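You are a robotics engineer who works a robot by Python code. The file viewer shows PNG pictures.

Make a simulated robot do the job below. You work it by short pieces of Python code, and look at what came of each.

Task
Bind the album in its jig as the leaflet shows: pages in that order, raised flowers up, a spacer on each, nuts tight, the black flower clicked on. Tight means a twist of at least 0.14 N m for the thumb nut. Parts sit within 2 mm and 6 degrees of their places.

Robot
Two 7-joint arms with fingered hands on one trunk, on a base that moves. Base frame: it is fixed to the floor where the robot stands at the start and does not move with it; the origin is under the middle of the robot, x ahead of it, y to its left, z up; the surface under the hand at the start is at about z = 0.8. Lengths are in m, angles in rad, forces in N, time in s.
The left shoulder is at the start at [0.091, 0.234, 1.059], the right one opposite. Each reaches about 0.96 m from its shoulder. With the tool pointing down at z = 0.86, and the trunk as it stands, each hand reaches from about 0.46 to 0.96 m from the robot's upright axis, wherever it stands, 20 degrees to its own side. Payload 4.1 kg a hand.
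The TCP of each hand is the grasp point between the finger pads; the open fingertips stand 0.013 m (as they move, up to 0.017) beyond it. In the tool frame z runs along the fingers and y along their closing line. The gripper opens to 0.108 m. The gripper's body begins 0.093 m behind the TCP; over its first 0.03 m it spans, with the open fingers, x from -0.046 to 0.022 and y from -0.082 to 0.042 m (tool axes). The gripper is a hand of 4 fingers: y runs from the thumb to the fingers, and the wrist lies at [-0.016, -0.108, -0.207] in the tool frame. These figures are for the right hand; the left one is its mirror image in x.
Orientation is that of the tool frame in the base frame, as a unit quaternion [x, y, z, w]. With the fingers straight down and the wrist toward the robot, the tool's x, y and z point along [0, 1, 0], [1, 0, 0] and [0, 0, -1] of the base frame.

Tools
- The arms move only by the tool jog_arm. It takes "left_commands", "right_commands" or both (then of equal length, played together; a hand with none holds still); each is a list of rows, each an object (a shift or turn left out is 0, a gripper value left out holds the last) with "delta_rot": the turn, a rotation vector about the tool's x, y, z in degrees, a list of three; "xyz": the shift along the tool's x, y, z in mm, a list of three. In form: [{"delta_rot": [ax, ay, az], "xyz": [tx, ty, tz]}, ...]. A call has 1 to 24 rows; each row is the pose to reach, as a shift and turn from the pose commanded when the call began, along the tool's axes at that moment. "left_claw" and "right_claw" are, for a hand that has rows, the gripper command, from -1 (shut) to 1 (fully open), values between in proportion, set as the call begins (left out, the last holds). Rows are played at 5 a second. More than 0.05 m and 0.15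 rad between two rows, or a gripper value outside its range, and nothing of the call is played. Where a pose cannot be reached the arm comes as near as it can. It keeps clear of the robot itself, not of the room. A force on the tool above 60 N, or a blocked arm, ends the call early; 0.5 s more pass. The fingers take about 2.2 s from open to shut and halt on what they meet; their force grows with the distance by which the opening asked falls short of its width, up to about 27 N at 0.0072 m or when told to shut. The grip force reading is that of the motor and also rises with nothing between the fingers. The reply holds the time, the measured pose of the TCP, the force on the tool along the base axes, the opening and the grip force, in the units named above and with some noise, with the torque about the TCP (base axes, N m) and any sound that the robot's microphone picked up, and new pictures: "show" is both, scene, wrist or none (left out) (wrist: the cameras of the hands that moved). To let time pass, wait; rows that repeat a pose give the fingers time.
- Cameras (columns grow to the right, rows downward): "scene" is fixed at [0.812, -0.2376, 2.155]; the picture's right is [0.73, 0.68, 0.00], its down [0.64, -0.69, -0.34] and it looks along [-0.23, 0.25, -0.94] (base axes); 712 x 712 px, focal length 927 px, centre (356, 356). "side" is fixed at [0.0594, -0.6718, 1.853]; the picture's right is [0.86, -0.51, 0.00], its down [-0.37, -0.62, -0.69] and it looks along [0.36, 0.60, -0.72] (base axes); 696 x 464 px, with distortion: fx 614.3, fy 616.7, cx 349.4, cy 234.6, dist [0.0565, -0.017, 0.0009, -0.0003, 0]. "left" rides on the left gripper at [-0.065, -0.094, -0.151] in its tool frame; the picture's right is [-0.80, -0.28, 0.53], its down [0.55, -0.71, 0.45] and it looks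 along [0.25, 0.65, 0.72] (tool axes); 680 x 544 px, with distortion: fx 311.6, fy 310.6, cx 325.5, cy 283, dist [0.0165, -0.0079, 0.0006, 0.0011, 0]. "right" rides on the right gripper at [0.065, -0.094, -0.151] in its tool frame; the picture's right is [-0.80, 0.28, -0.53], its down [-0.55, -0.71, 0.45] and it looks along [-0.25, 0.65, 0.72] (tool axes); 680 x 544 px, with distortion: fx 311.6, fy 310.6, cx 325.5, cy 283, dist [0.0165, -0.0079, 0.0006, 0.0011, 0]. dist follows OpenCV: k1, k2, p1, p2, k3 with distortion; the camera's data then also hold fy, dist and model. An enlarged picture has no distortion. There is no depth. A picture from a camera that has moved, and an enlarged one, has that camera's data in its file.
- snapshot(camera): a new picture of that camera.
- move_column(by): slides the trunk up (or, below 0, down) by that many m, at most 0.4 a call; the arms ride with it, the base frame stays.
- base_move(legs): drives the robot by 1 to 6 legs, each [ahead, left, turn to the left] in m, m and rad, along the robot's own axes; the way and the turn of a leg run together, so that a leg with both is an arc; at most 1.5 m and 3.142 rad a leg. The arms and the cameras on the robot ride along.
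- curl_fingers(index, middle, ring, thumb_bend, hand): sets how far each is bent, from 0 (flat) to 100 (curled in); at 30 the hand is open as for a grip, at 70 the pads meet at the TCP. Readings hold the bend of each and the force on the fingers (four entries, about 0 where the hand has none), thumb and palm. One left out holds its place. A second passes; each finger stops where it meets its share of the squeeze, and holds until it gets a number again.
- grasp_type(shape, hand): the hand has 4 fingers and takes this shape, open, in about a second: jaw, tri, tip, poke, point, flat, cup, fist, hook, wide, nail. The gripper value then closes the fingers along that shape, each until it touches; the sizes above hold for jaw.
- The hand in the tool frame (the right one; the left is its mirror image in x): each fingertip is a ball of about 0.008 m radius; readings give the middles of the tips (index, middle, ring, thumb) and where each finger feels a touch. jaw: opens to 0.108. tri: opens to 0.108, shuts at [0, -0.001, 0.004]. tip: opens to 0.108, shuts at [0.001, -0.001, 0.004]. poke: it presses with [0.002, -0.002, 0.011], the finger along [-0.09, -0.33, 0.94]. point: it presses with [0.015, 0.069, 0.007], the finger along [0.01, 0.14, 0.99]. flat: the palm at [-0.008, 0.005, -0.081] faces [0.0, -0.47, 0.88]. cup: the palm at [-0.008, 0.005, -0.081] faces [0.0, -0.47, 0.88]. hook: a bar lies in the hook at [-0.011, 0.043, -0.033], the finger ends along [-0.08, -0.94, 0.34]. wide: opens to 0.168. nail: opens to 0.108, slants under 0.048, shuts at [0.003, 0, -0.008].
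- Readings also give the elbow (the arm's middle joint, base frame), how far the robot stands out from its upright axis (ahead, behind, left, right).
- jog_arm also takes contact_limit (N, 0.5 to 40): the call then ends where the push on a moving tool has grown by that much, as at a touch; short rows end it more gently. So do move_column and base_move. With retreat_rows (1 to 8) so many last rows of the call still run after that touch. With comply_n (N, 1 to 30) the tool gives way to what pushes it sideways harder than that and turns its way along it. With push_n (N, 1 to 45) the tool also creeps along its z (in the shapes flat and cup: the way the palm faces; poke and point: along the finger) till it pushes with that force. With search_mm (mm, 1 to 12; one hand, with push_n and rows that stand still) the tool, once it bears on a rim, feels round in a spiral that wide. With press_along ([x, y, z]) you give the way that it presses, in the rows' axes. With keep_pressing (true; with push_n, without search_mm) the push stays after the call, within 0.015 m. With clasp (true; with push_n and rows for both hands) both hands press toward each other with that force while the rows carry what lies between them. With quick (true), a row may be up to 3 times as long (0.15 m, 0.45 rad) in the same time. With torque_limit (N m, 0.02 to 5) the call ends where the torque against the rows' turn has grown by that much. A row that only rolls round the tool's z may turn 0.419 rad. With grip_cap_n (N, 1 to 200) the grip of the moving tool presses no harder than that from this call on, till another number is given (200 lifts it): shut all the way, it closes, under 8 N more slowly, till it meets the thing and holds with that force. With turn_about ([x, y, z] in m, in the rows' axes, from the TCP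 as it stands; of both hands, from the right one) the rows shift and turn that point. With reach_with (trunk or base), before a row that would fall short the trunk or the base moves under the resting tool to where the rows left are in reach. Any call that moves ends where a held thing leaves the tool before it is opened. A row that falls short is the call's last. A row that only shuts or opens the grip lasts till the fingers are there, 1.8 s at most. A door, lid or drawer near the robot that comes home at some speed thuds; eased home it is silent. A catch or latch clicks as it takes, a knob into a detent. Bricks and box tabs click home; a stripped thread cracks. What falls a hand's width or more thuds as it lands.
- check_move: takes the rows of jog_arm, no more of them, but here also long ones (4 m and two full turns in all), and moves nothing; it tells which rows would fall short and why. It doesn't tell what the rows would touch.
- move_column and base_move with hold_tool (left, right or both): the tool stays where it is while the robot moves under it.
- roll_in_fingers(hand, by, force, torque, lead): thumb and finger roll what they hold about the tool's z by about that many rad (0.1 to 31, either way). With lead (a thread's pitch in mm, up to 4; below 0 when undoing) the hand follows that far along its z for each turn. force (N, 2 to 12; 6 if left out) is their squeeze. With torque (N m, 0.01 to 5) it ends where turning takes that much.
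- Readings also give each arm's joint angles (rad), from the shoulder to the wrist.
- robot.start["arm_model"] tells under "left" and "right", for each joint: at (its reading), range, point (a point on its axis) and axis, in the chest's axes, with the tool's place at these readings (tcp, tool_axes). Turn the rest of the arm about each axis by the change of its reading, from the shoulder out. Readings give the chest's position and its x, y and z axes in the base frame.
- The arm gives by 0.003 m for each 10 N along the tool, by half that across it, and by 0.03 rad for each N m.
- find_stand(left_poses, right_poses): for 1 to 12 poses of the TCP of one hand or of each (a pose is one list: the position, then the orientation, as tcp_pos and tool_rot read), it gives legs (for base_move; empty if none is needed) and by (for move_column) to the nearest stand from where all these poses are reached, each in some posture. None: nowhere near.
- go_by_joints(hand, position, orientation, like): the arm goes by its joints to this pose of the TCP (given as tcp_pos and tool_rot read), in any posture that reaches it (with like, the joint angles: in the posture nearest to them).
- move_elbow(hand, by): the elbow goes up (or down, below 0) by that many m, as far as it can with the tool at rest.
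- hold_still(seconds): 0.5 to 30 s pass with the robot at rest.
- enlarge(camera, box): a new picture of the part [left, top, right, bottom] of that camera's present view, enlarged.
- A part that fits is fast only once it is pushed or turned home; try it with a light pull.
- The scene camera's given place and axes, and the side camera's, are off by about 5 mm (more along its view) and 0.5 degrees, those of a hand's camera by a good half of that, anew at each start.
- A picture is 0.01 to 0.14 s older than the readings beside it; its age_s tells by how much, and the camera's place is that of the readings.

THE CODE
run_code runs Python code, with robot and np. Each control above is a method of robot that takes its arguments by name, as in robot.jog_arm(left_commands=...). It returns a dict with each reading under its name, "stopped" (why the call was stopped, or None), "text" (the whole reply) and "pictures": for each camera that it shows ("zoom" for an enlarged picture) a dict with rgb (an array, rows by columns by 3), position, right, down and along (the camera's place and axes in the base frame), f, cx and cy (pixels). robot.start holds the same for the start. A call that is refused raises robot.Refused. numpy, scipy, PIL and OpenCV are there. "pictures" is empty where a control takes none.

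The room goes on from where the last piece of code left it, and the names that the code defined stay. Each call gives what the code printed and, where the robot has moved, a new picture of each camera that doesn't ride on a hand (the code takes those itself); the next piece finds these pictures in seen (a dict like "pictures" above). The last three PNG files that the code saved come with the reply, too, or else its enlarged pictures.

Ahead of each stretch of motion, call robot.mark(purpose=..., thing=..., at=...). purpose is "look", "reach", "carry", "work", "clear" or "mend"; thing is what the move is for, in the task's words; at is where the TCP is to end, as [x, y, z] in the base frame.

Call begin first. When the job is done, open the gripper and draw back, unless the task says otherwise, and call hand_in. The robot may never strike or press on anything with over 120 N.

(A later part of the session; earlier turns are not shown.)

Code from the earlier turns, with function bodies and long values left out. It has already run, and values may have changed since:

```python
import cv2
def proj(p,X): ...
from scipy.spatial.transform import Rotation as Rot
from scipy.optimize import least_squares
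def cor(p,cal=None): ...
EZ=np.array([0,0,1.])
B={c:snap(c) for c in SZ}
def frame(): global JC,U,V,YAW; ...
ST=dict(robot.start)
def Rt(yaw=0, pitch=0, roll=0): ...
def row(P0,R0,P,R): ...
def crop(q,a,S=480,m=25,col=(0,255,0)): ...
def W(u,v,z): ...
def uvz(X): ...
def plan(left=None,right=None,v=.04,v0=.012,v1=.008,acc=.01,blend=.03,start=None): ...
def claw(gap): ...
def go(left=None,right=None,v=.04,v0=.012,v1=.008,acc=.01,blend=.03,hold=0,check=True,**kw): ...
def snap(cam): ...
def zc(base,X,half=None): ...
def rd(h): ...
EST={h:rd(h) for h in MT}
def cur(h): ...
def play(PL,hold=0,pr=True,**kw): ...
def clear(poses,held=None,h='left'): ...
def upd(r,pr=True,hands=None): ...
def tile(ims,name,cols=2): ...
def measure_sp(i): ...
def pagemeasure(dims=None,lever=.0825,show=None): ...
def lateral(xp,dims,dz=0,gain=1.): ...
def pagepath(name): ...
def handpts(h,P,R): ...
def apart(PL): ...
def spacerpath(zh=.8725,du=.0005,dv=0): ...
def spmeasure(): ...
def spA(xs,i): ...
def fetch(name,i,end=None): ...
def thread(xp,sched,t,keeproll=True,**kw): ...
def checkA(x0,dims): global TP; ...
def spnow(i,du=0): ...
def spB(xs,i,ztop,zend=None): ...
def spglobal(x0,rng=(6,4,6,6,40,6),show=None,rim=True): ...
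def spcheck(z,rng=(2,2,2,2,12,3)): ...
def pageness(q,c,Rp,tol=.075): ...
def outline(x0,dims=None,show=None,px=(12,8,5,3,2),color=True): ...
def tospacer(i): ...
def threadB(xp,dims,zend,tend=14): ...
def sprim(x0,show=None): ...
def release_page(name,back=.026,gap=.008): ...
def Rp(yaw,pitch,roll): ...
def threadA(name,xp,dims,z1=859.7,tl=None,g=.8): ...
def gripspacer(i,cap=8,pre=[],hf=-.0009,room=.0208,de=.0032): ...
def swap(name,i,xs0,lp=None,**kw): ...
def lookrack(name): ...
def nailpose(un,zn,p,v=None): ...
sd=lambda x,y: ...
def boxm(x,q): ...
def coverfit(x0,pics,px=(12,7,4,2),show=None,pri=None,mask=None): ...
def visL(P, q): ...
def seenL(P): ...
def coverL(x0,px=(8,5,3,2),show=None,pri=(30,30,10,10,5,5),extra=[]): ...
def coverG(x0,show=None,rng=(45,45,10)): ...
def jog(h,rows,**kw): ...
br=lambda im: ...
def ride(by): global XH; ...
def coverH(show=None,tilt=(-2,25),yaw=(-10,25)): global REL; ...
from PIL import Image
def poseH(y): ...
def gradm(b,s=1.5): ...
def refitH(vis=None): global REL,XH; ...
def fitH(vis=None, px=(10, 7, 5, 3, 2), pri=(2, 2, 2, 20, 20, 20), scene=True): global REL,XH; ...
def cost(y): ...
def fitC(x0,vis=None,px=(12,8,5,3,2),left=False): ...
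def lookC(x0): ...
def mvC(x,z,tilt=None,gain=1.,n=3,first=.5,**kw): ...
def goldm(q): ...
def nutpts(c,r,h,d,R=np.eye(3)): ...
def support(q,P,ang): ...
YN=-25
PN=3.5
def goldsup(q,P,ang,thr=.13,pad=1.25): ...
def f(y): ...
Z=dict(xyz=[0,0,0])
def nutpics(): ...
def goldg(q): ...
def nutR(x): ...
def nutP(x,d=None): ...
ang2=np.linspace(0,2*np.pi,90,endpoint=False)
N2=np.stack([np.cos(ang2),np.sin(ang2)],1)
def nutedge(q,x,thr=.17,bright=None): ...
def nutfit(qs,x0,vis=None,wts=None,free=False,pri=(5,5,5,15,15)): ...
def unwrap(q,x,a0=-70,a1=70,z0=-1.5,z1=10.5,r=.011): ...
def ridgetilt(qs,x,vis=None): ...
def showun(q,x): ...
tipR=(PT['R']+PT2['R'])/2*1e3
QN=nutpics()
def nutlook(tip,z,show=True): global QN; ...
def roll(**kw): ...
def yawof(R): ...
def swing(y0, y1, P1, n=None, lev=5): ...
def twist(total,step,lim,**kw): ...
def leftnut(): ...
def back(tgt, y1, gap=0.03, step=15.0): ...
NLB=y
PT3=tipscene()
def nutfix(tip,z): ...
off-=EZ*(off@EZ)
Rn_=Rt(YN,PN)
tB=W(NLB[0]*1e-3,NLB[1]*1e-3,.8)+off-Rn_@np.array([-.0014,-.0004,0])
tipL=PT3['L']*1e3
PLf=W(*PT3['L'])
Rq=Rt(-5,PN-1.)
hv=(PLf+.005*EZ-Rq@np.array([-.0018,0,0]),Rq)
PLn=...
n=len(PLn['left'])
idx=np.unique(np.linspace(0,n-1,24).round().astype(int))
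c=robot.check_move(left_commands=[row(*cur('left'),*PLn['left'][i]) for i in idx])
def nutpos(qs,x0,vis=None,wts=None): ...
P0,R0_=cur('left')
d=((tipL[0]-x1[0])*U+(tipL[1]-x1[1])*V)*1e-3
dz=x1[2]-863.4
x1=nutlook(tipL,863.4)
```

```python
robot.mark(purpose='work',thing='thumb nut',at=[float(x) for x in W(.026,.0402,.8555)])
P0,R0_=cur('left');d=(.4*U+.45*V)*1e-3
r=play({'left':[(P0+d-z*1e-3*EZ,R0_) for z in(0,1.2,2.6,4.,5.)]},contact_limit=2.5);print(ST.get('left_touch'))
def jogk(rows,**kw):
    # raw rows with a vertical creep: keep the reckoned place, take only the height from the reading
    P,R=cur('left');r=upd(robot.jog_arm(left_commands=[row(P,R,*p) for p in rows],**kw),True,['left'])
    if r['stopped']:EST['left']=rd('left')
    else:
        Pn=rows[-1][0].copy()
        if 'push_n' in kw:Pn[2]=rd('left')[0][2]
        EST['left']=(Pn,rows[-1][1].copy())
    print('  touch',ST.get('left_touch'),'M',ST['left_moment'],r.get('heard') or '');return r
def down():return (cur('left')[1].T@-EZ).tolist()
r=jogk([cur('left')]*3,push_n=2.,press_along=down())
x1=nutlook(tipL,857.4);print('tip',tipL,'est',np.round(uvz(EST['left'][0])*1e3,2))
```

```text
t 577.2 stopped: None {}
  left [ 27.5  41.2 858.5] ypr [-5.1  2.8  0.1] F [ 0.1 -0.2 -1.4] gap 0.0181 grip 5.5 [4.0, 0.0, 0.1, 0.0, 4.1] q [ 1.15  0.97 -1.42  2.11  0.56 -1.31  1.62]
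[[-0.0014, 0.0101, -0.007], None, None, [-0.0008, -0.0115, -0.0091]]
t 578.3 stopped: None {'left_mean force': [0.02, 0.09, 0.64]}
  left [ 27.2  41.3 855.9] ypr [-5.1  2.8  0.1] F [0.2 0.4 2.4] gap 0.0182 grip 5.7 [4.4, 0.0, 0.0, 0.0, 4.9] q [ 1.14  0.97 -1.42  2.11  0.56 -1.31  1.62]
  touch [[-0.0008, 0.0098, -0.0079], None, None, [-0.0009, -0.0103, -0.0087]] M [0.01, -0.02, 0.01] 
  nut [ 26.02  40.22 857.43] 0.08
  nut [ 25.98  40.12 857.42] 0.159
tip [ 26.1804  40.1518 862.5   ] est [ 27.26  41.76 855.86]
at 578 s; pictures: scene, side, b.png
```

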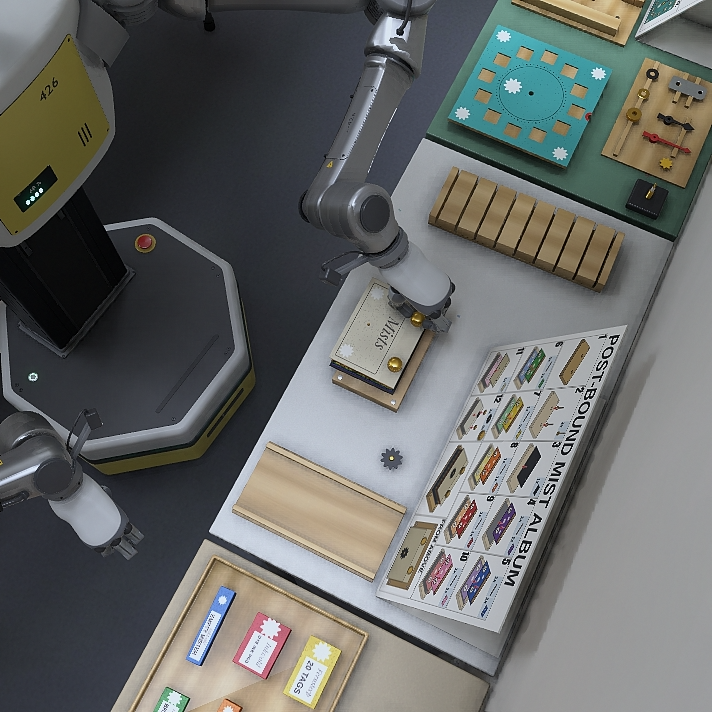

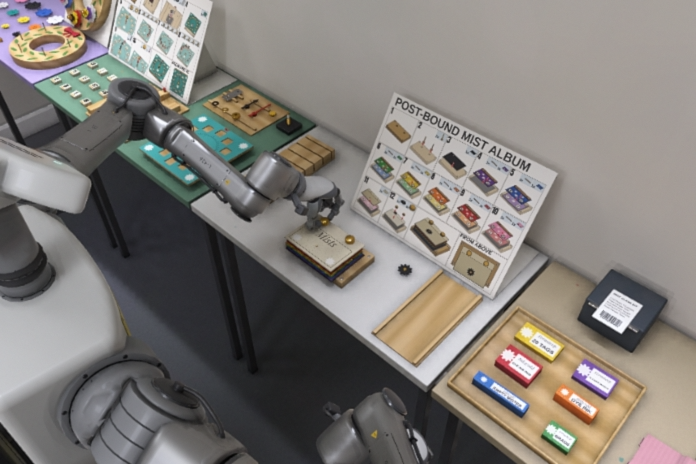

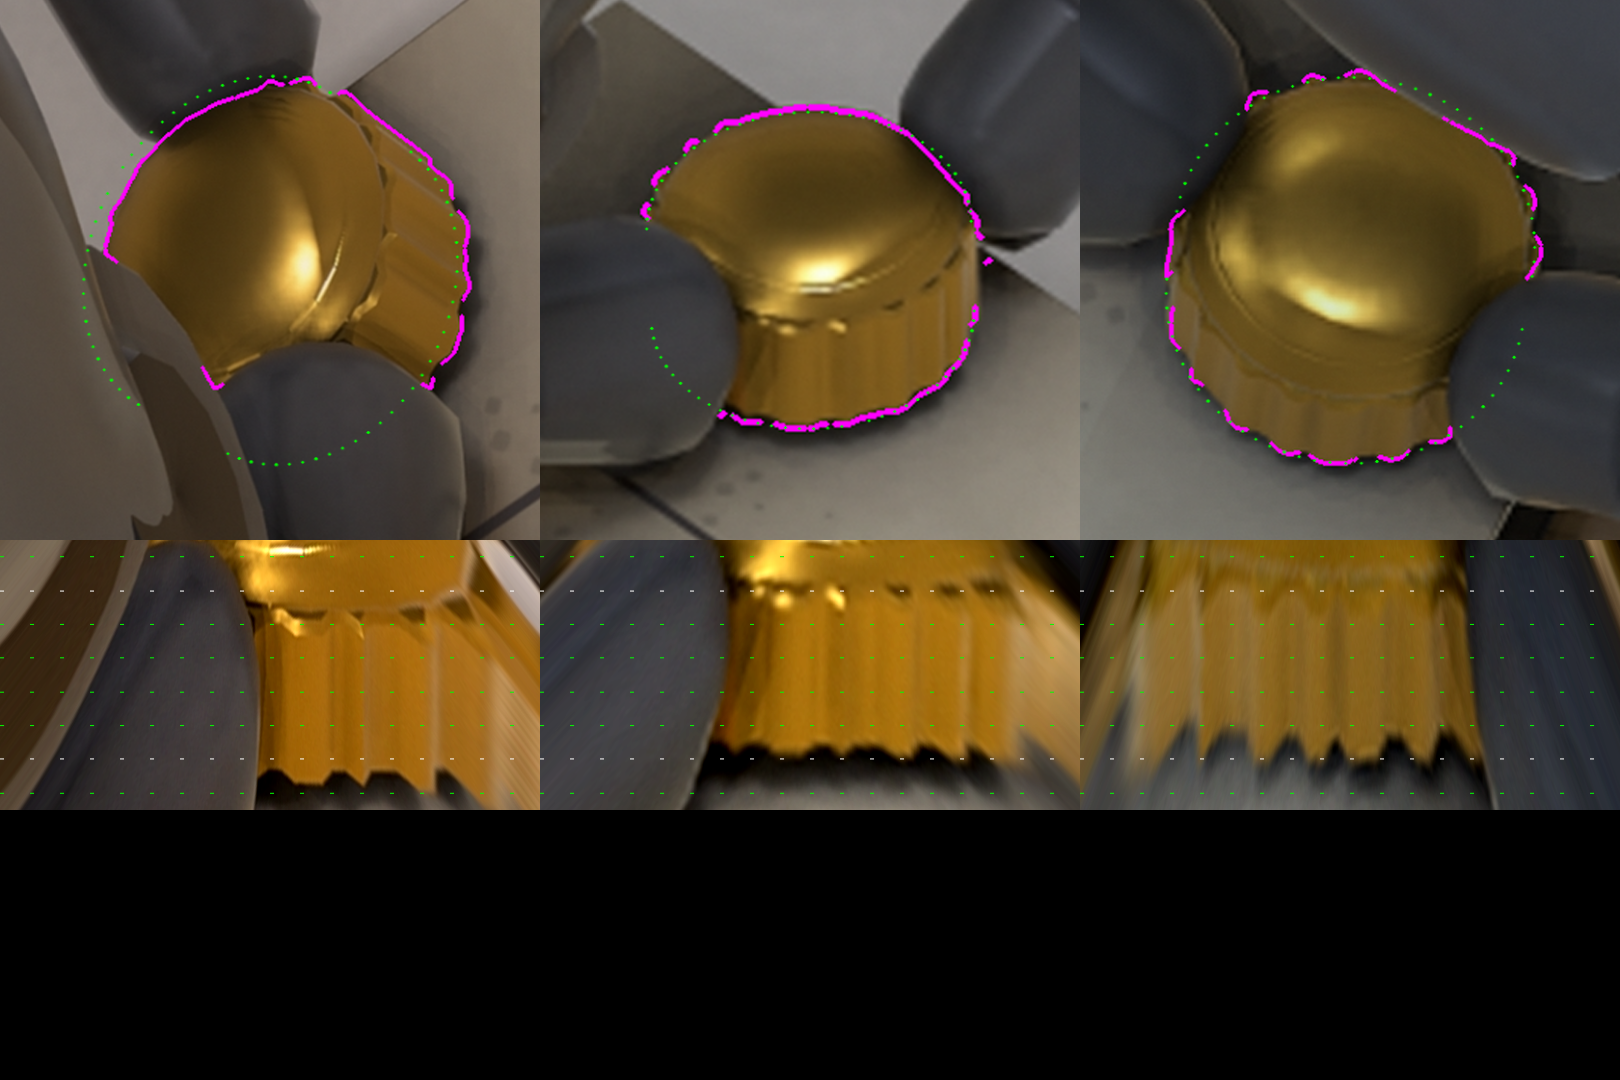

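```python
P0,R0_=cur('left');CN=P0+R0_@np.array([-.001,-.0003,-.008])
def RZ(d):return Rot.from_rotvec(EZ*np.radians(d)).as_matrix()
def stroke(deg,step=8.5,lim=.2,push=1.,**kw):
    P,R=cur('left');n=int(np.ceil(deg/step-1e-6));C=CN.copy();C[2]=P[2]
    rows=[(C+RZ(-a)@(P-C),RZ(-a)@R) for a in np.linspace(0,deg,n+1)[1:]]
    return jogk(rows,push_n=push,press_along=down(),torque_limit=lim,**kw)
def back2(y1,gap=.029,step=17.,lift=.0008):
    P0,R0=cur('left');y0=yawof(R0);y0=y0-360 if y0>60 else y0
    tgt=CN-Rt(y1)@np.array([-.0012,-.0002,0]);tgt[2]=P0[2]+lift
    ys=[y0,y0+2,y0+9];n=int(np.ceil((y1-9-ys[-1])/step));ys+=list(np.linspace(ys[-1],y1-9,n+1)[1:])+[y1-2,y1]
    D=Rot.from_matrix(Rt(y0).T@R0).as_rotvec();rows=[]
    for i,y in enumerate(ys):
        f=min(1,(i+1)/3);g=max(0,i+3-len(ys))/2
        rows.append((P0+(tgt-P0)*f-.0015*g*EZ,Rt(y)@Rot.from_rotvec(D*(1-f)).as_matrix()))
    return jogk(rows,left_claw=claw(gap))
r=stroke(204,grip_cap_n=9,push=1.5);La=leftnut()
assert r['stopped'] is None
r=back2(0);x1=nutlook(tipL,857.);tile([La,leftnut()],'a.png',2)
```

```text
t 583.6 stopped: None {}
  left [ 24.   39.5 857.7] ypr [150.8   2.3   0.3] F [ 0.6 -1.1  0.9] gap 0.0165 grip 9.0 [7.4, 0.0, 0.1, 0.1, 7.4] q [ 1.4   0.52 -1.32  1.18  1.89 -2.03 -2.52]
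  touch [[-0.0019, 0.01, -0.0079], None, None, [-0.0027, -0.0117, -0.0092]] M [-0.03, 0.0, 0.04] 
t 588.1 stopped: None {}
  left [ 27.9  42.  855.5] ypr [ 0.2  0.1 -0.2] F [-0.6 -0.5  1.7] gap 0.03 grip 0.1 [0.1, 0.1, 0.1, 0.0, 0.3] q [ 1.18  0.96 -1.43  2.09  0.64 -1.37  1.69]
  touch None M [-0.05, 0.03, 0.01] 
  nut [ 25.8   40.26 856.99] 0.057
  nut [ 25.84  40.09 857.2 ] 0.086
at 591 s; pictures: scene, side, b.png, a.png
```

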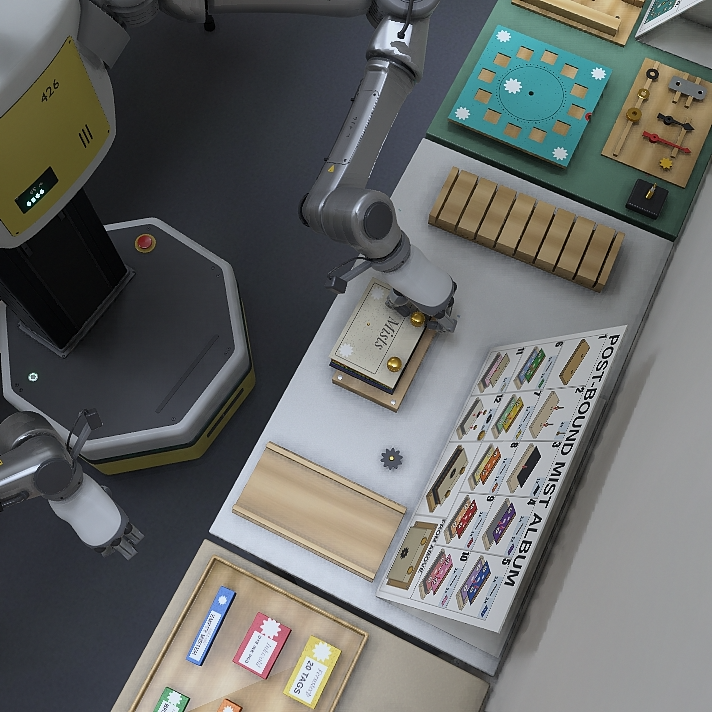

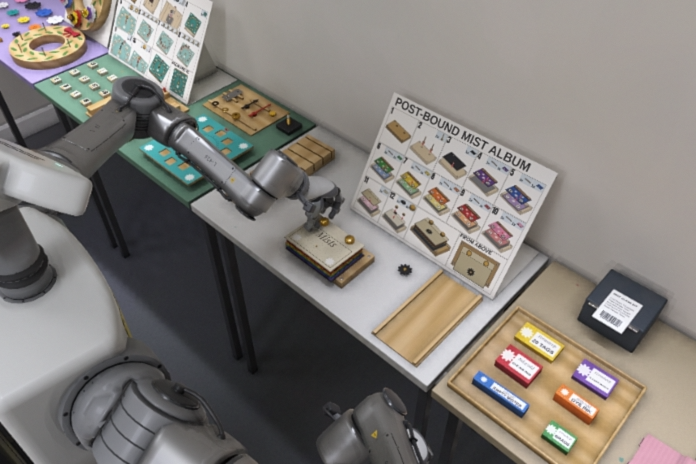

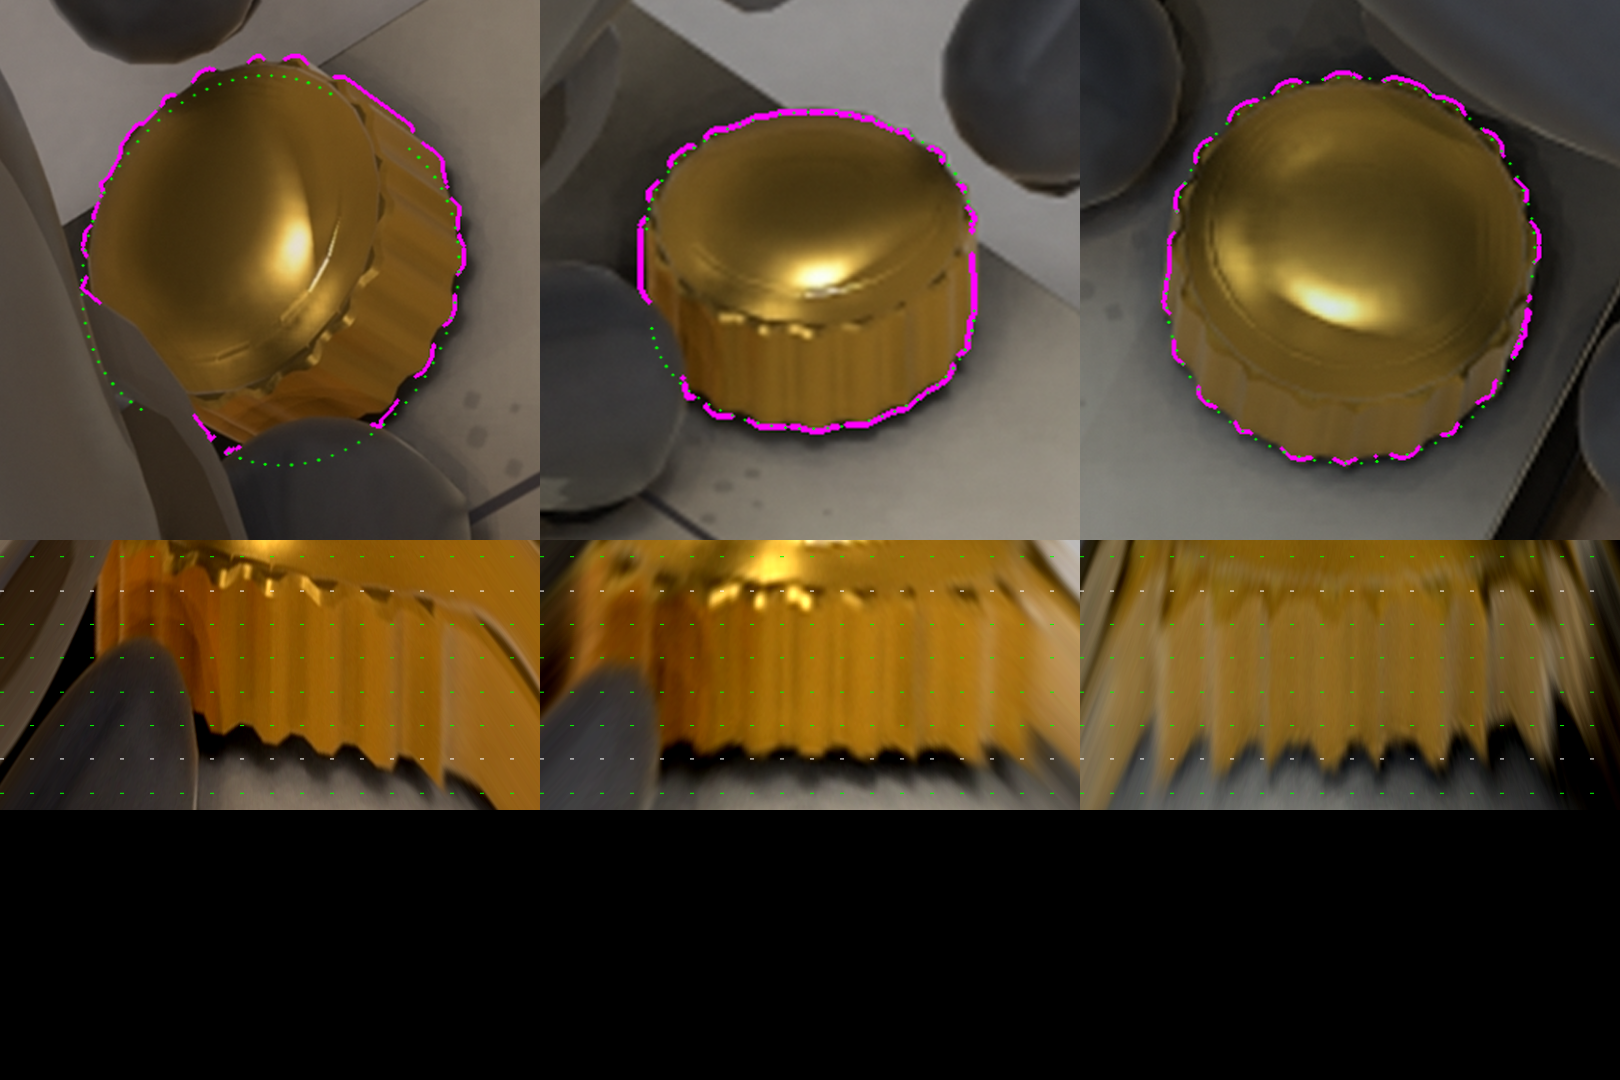

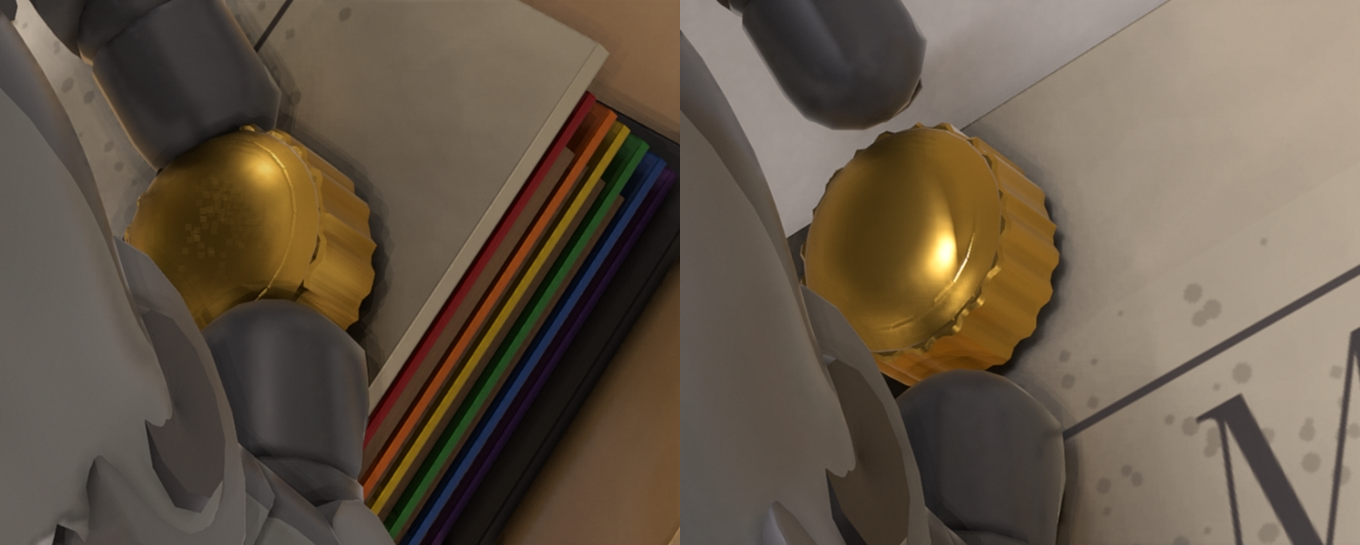

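```python
def grab(cap,up=0.,push=None):
    P,R=cur('left')
    if push:
        jogk([(P,R)]*2,push_n=push);P,R=cur('left')
    r=jogk([(P+up*1e-3*EZ,R)]*3,left_claw=-1,grip_cap_n=cap)
    assert .014<ST['left_finger_gap']<.021 and ST['left_finger forces'][0]>.5*cap;return r
def back2(y1,gap=.028,step=17.,lift=.0008,drop=.0008):
    P0,R0=cur('left');y0=yawof(R0);y0=y0-360 if y0>60 else y0
    tgt=CN-Rt(y1)@np.array([-.0012,-.0002,0]);tgt[2]=P0[2]+lift
    ys=[y0,y0+2,y0+9];n=int(np.ceil((y1-9-ys[-1])/step));ys+=list(np.linspace(ys[-1],y1-9,n+1)[1:])+[y1-2,y1]
    D=Rot.from_matrix(Rt(y0).T@R0).as_rotvec();rows=[]
    for i,y in enumerate(ys):
        f=min(1,(i+1)/3);g=max(0,i+3-len(ys))/2
        rows.append((P0+(tgt-P0)*f-drop*g*EZ,Rt(y)@Rot.from_rotvec(D*(1-f)).as_matrix()))
    return jogk(rows,left_claw=claw(gap))
ims=[]
for k in range(3):
    grab(9,up=.8 if k==0 else 0);ims.append(leftnut())
    r=stroke(204,push=1.);ims.append(leftnut())
    assert r['stopped'] is None and ST['left_finger forces'][0]>3
    r=back2(0)
x1=nutlook(tipL,855.7);tile([cv2.resize(i,(450,360)) for i in ims],'a.png',2)
```

```text
t 597.1 stopped: None {'left_mean force': [-0.37, 0.46, 0.75]}
  left [ 27.7  42.3 855.4] ypr [ 0.2  0.1 -0.2] F [-0.9  0.4 -0.1] gap 0.0173 grip 8.6 [6.9, 0.0, 0.1, 0.0, 7.2] q [ 1.18  0.96 -1.43  2.09  0.64 -1.37  1.69]
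  touch [[-0.0035, 0.0099, -0.0077], None, None, [-0.0002, -0.0105, -0.0088]] M [0.03, -0.01, 0.03] 
t 602.7 stopped: None {}
  left [ 26.3  39.1 855.6] ypr [156.1  -0.3   0.2] F [-1.5 -0.7  0.5] gap 0.0181 grip 8.5 [8.4, 0.0, 0.0, 0.0, 7.5] q [ 1.37  0.55 -1.28  1.21  1.89 -1.99 -2.43]
  touch [[-0.0026, 0.0109, -0.0085], None, None, [0.0, -0.0118, -0.0098]] M [0.02, 0.05, -0.01] 
t 608.0 stopped: None {}
  left [ 27.3  43.  854.5] ypr [ 0.   0.1 -0.2] F [0.1 0.6 0.3] gap 0.0284 grip 0.1 [0.0, 0.1, 0.0, 0.0, 0.0] q [ 1.12  0.94 -1.35  2.09  0.62 -1.4   1.64]
  touch None M [-0.01, 0.0, 0.02] 
t 609.8 stopped: None {'left_mean force': [-0.45, 0.6, 0.99]}
  left [ 27.1  43.  854.6] ypr [ 0.   0.1 -0.2] F [-0.   0.6 -0.3] gap 0.0169 grip 4.6 [6.0, 0.0, 0.0, 0.1, 6.4] q [ 1.12  0.94 -1.35  2.09  0.62 -1.4   1.64]
  touch [[-0.0017, 0.0091, -0.0081], None, None, [-0.0016, -0.0123, -0.0088]] M [-0.01, 0.0, -0.03] 
t 615.5 stopped: None {}
  left [ 25.3  39.5 855.9] ypr [156.2  -0.2   0.1] F [-1.8 -0.2  0.4] gap 0.0172 grip 9.5 [7.7, 0.1, 0.1, 0.0, 7.6] q [ 1.36  0.55 -1.25  1.22  1.87 -2.01 -2.42]
  touch [[-0.0022, 0.0101, -0.008], None, None, [-0.001, -0.0106, -0.0092]] M [0.01, 0.01, -0.01] 
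t 620.2 stopped: None {}
  left [ 25.6  44.3 855.1] ypr [ 0.   0.3 -0.5] F [ 0.4 -0.3 -0.6] gap 0.0292 grip 0.1 [0.0, 0.1, 0.0, 0.0, 0.0] q [ 1.16  0.95 -1.41  2.09  0.62 -1.37  1.68]
  touch None M [0.0, -0.01, 0.01] 
t 622.1 stopped: None {'left_mean force': [-0.12, 0.69, 0.3]}
  left [ 25.5  44.2 855.4] ypr [-0.1  0.4 -0.3] F [0.1 1.2 0. ] gap 0.0171 grip 9.4 [7.3, 0.0, 0.0, 0.1, 7.1] q [ 1.16  0.95 -1.41  2.09  0.62 -1.37  1.68]
  touch [[-0.0036, 0.0105, -0.0075], None, None, [-0.0021, -0.0112, -0.0086]] M [-0.01, 0.01, 0.02] 
t 627.4 stopped: None {}
  left [ 24.8  39.8 854.9] ypr [155.7  -0.2   0.3] F [-2.2 -0.7  2.2] gap 0.0195 grip 4.2 [3.4, 0.1, 0.0, 0.0, 3.1] q [ 1.37  0.55 -1.27  1.22  1.88 -1.99 -2.44]
  touch [[-0.0031, 0.0111, -0.0072], None, None, [-0.0013, -0.0111, -0.009]] M [0.03, 0.04, 0.01] 
t 632.1 stopped: None {}
  left [ 25.9  42.2 855.5] ypr [ 0.1  0.1 -0.1] F [-1.2  2.1  2.1] gap 0.0286 grip 0.1 [0.1, 0.0, 0.0, 0.1, 0.3] q [ 1.11  0.93 -1.33  2.09  0.62 -1.42  1.63]
  touch [None, None, None, [-0.0047, -0.0187, 0.0002]] M [-0.01, 0.04, -0.01] 
  nut [ 26.36  39.96 855.99] 0.058
  nut [ 26.31  39.87 855.95] 0.1
at 633 s; pictures: scene, side, b.png, a.png
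```

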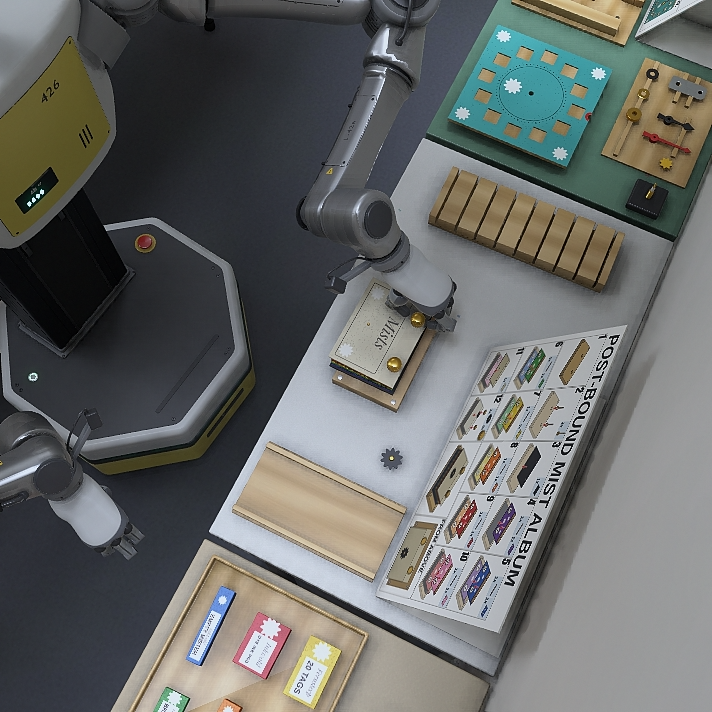

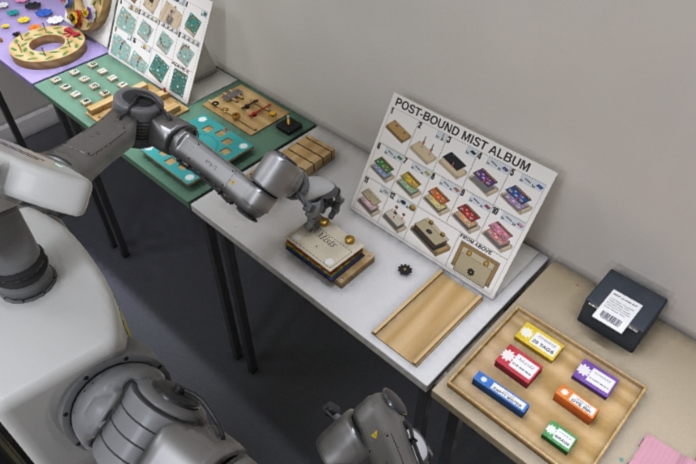

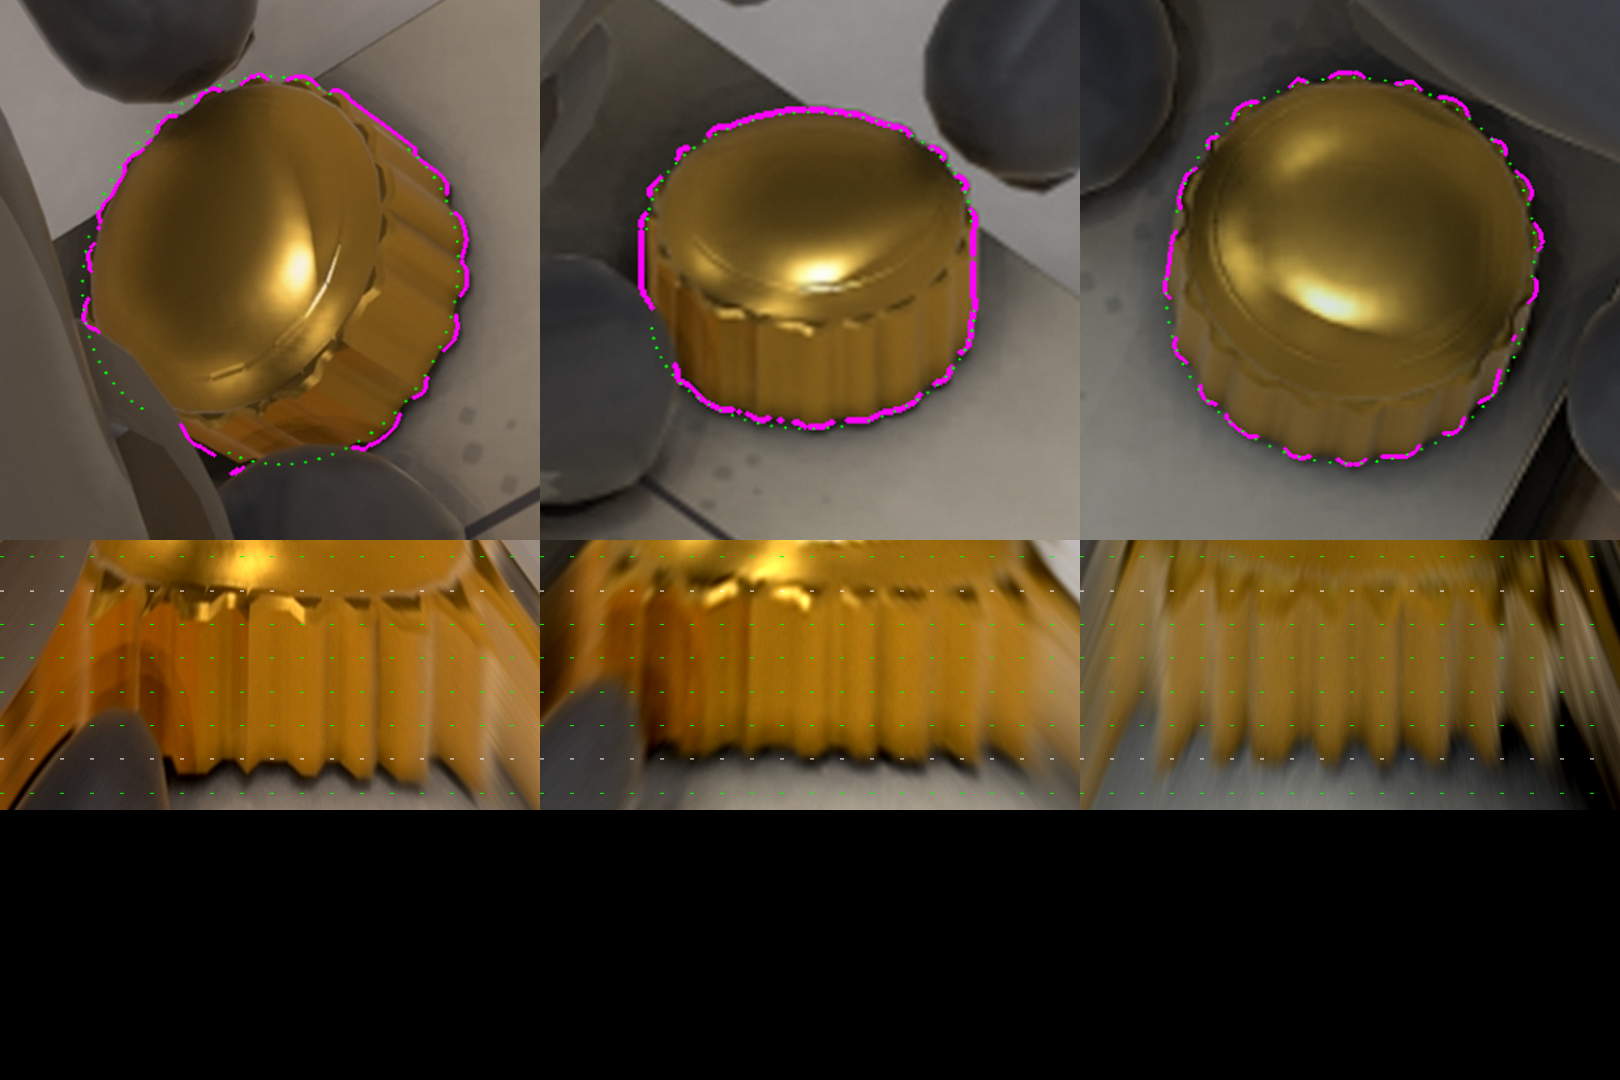

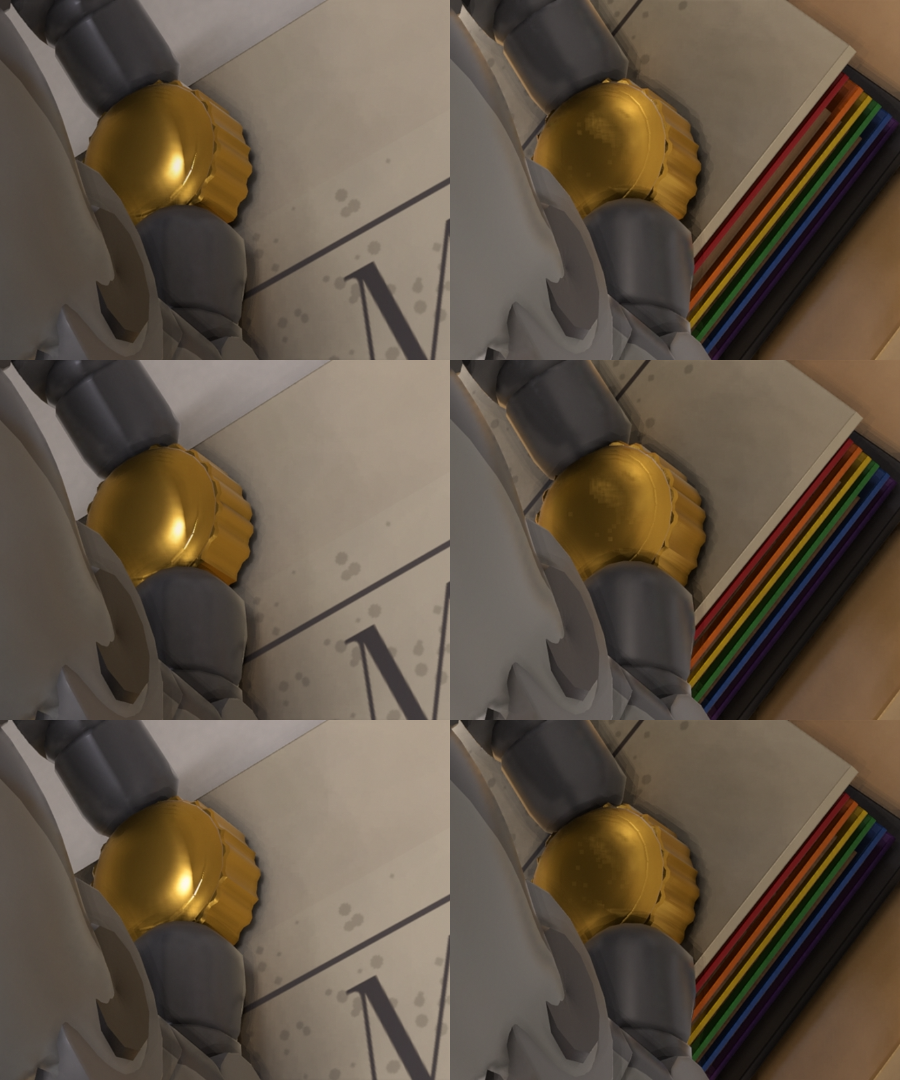

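```python
CN=CN+.0007*U-.0007*V
def grab(cap,up=0.,push=None,d=(0,0)):
    P,R=cur('left');P=P+(d[0]*U+d[1]*V)*1e-3
    if push:
        jogk([(P,R)]*2,push_n=push);P,R=cur('left')
    r=jogk([(P+up*1e-3*EZ,R)]*3,left_claw=-1,grip_cap_n=cap)
    assert .014<ST['left_finger_gap']<.021 and ST['left_finger forces'][0]>.3*cap;return r
ims=[]
for k in range(2):
    grab(10 if k==0 else 13,up=.6 if k==0 else 0,d=(.7,-.7) if k==0 else (0,0));ims.append(leftnut())
    r=stroke(204,push=1.);ims.append(leftnut())
    assert r['stopped'] is None and ST['left_finger forces'][0]>3
    r=back2(0)
x1=nutlook(tipL,855.1);tile([cv2.resize(i,(450,360)) for i in ims],'a.png',2)
```

```text
t 637.8 stopped: None {'left_mean force': [-0.4, 1.52, 2.11]}
  left [ 27.   42.4 856.3] ypr [-0.1  0.3  0. ] F [-0.1  0.9 -0.5] gap 0.0178 grip 10.0 [4.1, 0.0, 0.0, 0.0, 5.1] q [ 1.11  0.93 -1.33  2.09  0.62 -1.42  1.63]
  touch [[-0.0013, 0.01, -0.0083], None, None, [-0.0029, -0.0123, -0.0088]] M [-0.03, 0.0, -0.04] 
t 643.4 stopped: None {}
  left [ 27.   40.2 856.1] ypr [155.9  -0.2   0.1] F [-3.4 -2.4  1.1] gap 0.0177 grip 9.8 [9.6, 0.0, 0.1, 0.1, 7.5] q [ 1.36  0.55 -1.24  1.22  1.86 -2.02 -2.42]
  touch [[-0.0022, 0.0099, -0.0077], None, None, [-0.0014, -0.0103, -0.0075]] M [0.07, -0.02, 0.04] 
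t 647.8 stopped: None {}
  left [ 26.7  42.  855.7] ypr [ 0.1  0.  -0.3] F [-0.3 -0.1  2.5] gap 0.0275 grip 0.1 [0.1, 0.1, 0.0, 0.0, 0.3] q [ 1.15  0.95 -1.39  2.09  0.63 -1.38  1.67]
  touch None M [-0.04, 0.01, -0.01] 
t 649.6 stopped: None {'left_mean force': [-0.44, 1.77, 0.96]}
  left [ 28.8  43.  855.4] ypr [ 0.   0.1 -0.1] F [-0.3  3.4  0.1] gap 0.0172 grip 13.1 [11.1, 0.1, 0.0, 0.0, 11.3] q [ 1.15  0.95 -1.39  2.09  0.63 -1.38  1.66]
  touch [[-0.004, 0.0099, -0.0079], None, None, [-0.0034, -0.0123, -0.009]] M [0.01, 0.01, 0.0] 
t 655.2 stopped: None {}
  left [ 26.8  38.5 856.5] ypr [155.7   0.1   0.2] F [-2.4 -3.1  1.6] gap 0.0161 grip 12.9 [10.7, 0.0, 0.0, 0.1, 10.5] q [ 1.37  0.55 -1.26  1.21  1.88 -2.   -2.43]
  touch [[-0.0031, 0.0102, -0.0068], None, None, [-0.0007, -0.0098, -0.0055]] M [0.04, -0.07, 0.01] 
t 659.6 stopped: None {}
  left [ 27.9  42.9 856.5] ypr [ 0.2  0.1 -0.2] F [-0.3 -0.6 -0.2] gap 0.0281 grip 0.1 [0.0, 0.1, 0.1, 0.0, 0.1] q [ 1.14  0.94 -1.35  2.09  0.64 -1.41  1.64]
  touch None M [0.03, -0.02, 0.0] 
  nut [ 25.7   40.11 855.19] 0.058
  nut [ 25.71  40.09 855.21] 0.059
at 660 s; pictures: scene, side, b.png, a.png
```

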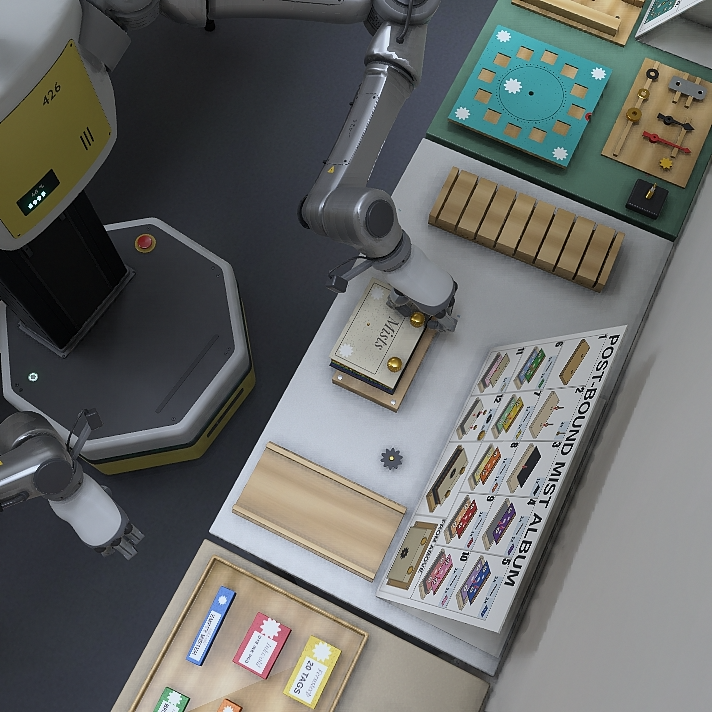

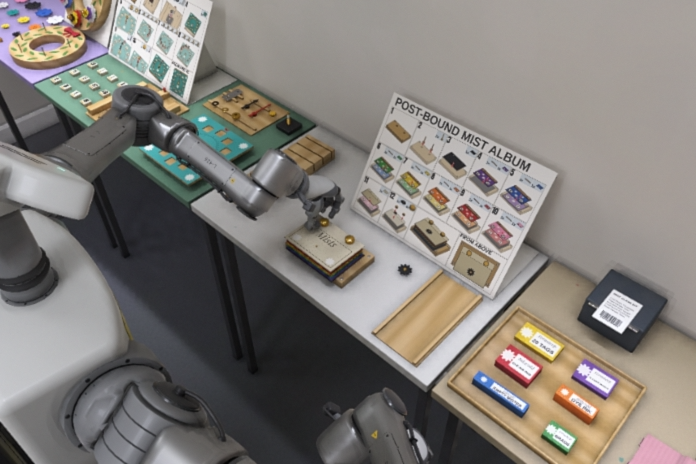

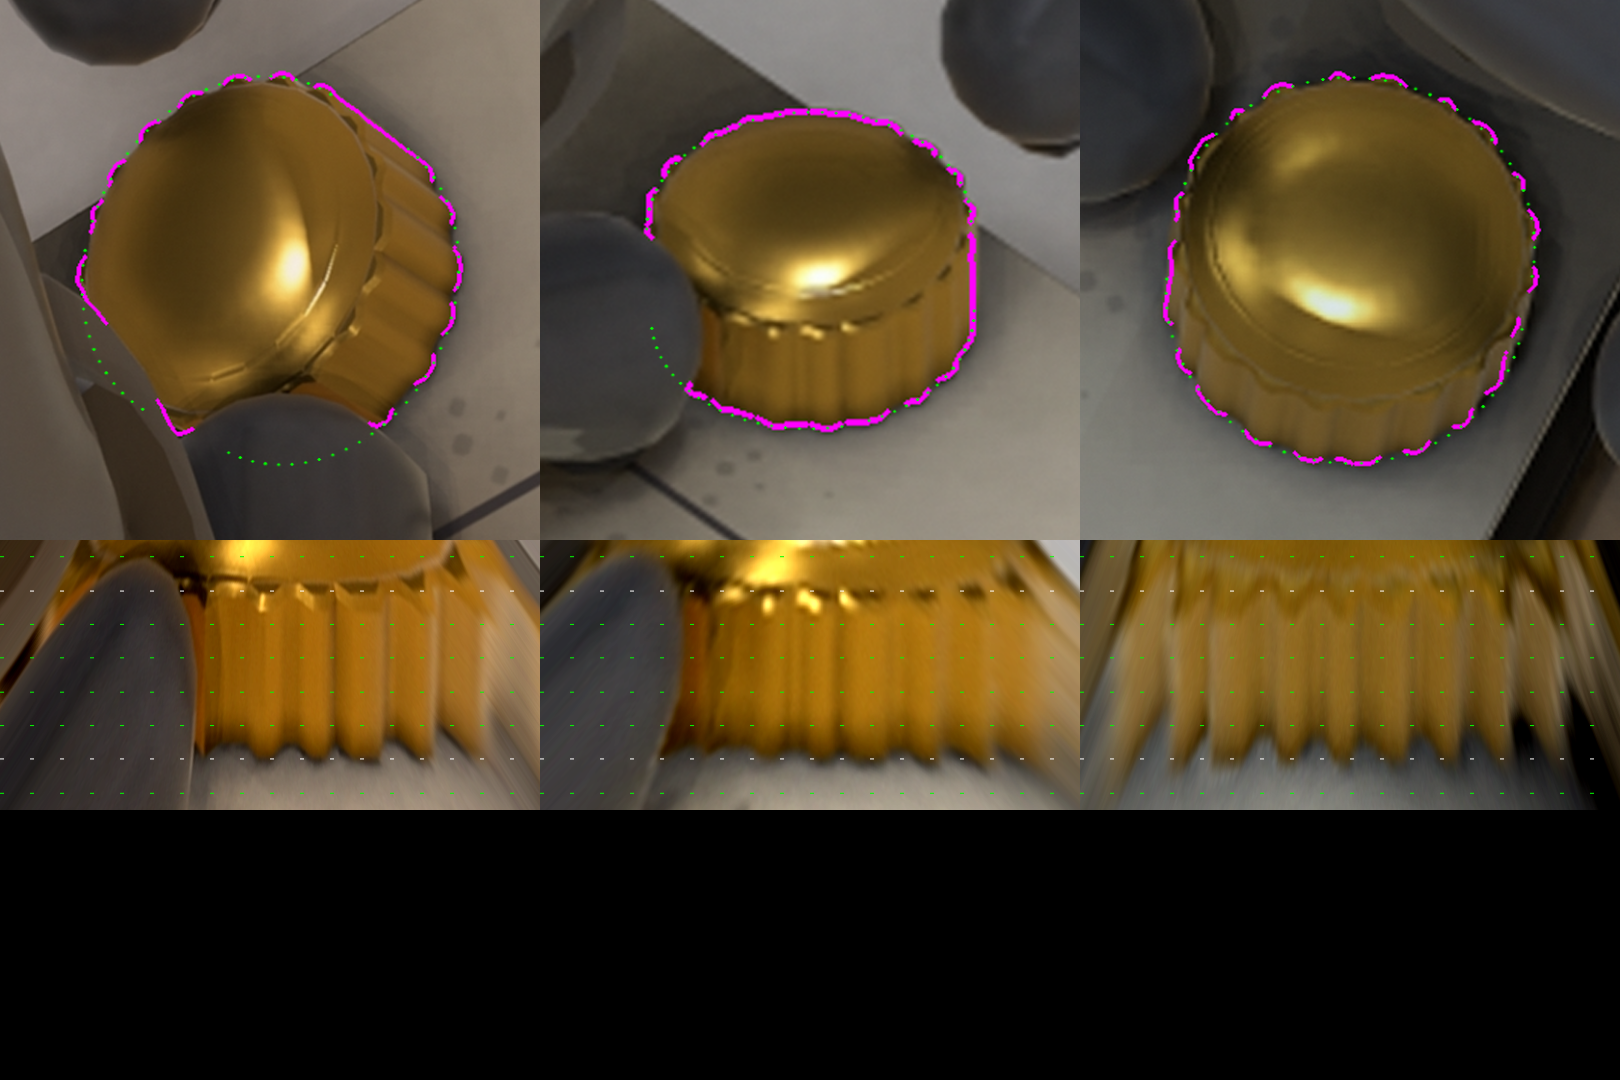

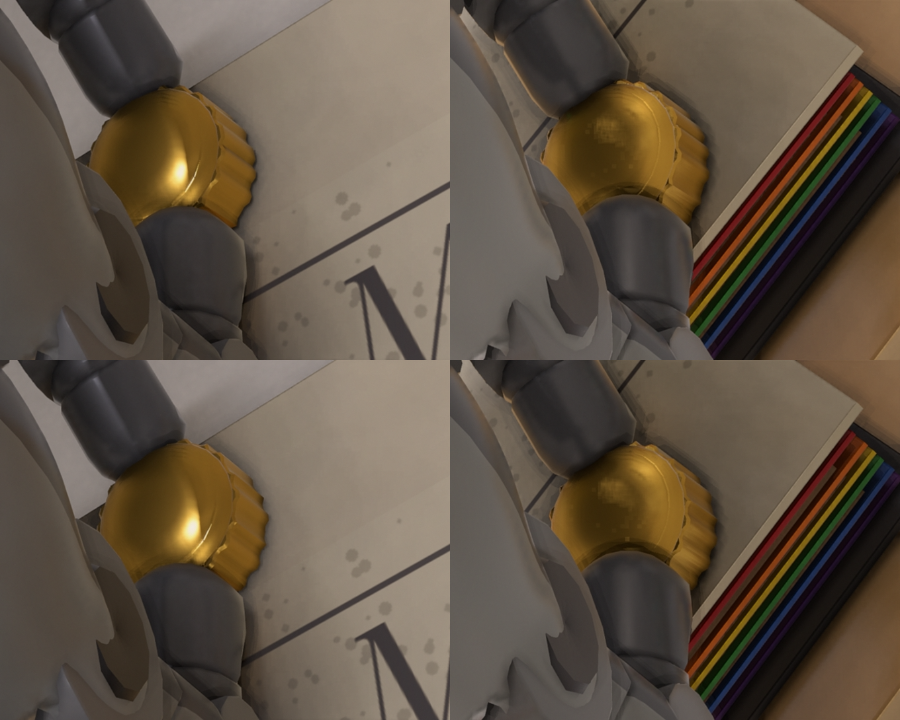

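```python
def nuttool(zb=.6,vis=None):
    B['left']=snap('left');Pt,Rr=rd('left');q=cor(zc(B['left'],Pt+.002*EZ,45));y=np.array([-1.,0])
    X=lambda y:np.r_[uvz(Pt+Rr@np.array([y[0],y[1],zb])*1e-3)*1e3,0,0]
    for fs in(.8,.4,.2):
        e,S=nutedge(q,X(y),thr=.2)
        s=least_squares(lambda y:((e@N2.T)-(proj(q,nutP(X(y),[11.05,8.6,1.5]))@N2.T).max(0)).max(1)*24/S,y,loss='cauchy',f_scale=fs*.5,x_scale='jac');y=s.x
    if vis is not None:vis.append(crop(q,support(q,nutP(X(y),[11.05,8.6,1.5]),ang2)[1],S=450,m=50))
    print('  nut in tool',np.round(y,2),round(np.median(abs(s.fun)),2));return y
print(nuttool(1.3))
def grab2(cap,d0=(0,0),push=1.5,vis=None):
    global CN
    P,R=cur('left');P=P+R@np.array([d0[0],d0[1],0])*1e-3
    jogk([(P,R)]*2,push_n=push);P,R=cur('left');y=nuttool(.6,vis);e=np.clip(y-np.array([-1.3,-.4]),-2.5,2.5)*.85
    CN=P+R@np.array([y[0],y[1],0])*1e-3;P=P+R@np.array([e[0],e[1],0])*1e-3
    r=jogk([(P,R)]*3,left_claw=-1,grip_cap_n=cap,push_n=push);y=nuttool(.6,vis)
    assert .014<ST['left_finger_gap']<.021 and ST['left_finger forces'][0]>.3*cap;return r
vis=[];y=nuttool(1.3);grab2(15,d0=.8*(y-np.array([-1.3,-.4])),vis=vis)
r=stroke(204,push=1.,lim=.22);y=nuttool(.6,vis);tile(vis,'a.png',3)
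```

```text
nut in tool [-2.79 -2.22] 0.11
[-2.7936 -2.2174]
  nut in tool [-2.8  -2.21] 0.11
t 660.4 stopped: None {}
  left [ 26.6  40.9 855.1] ypr [0.  0.1 0.1] F [-0.1  0.3  0. ] gap 0.0281 grip 0.1 [0.0, 0.1, 0.1, 0.1, 0.3] q [ 1.13  0.94 -1.35  2.1   0.64 -1.42  1.64]
  touch None M [-0.03, 0.01, 0.02] 
  nut in tool [-1.26 -0.14] 0.11
t 662.8 stopped: None {'left_mean force': [-0.3, 0.53, 0.21]}
  left [ 26.7  41.1 854.8] ypr [0.  0.1 0.1] F [ 0.9  0.2 -0.2] gap 0.0169 grip 15.4 [12.9, 0.1, 0.1, 0.0, 13.2] q [ 1.13  0.94 -1.35  2.1   0.64 -1.42  1.64]
  touch [[-0.0026, 0.0105, -0.0087], None, None, [-0.0001, -0.0109, -0.0081]] M [0.0, -0.02, 0.01] 
  nut in tool [-1.8  -0.22] 0.17
t 668.1 stopped: None {}
  left [ 25.7  38.  857.3] ypr [156.2  -0.2   0.6] F [0.1 1.7 1.8] gap 0.0162 grip 15.3 [13.2, 0.0, 0.0, 0.0, 12.4] q [ 1.36  0.55 -1.23  1.23  1.88 -2.02 -2.41]
  touch [[-0.0013, 0.0097, -0.0046], None, None, [0.0007, -0.0109, -0.0038]] M [-0.02, -0.02, 0.04] 
  nut in tool [-3.35 -1.85] 0.14
at 668 s; pictures: scene, side, a.png
```

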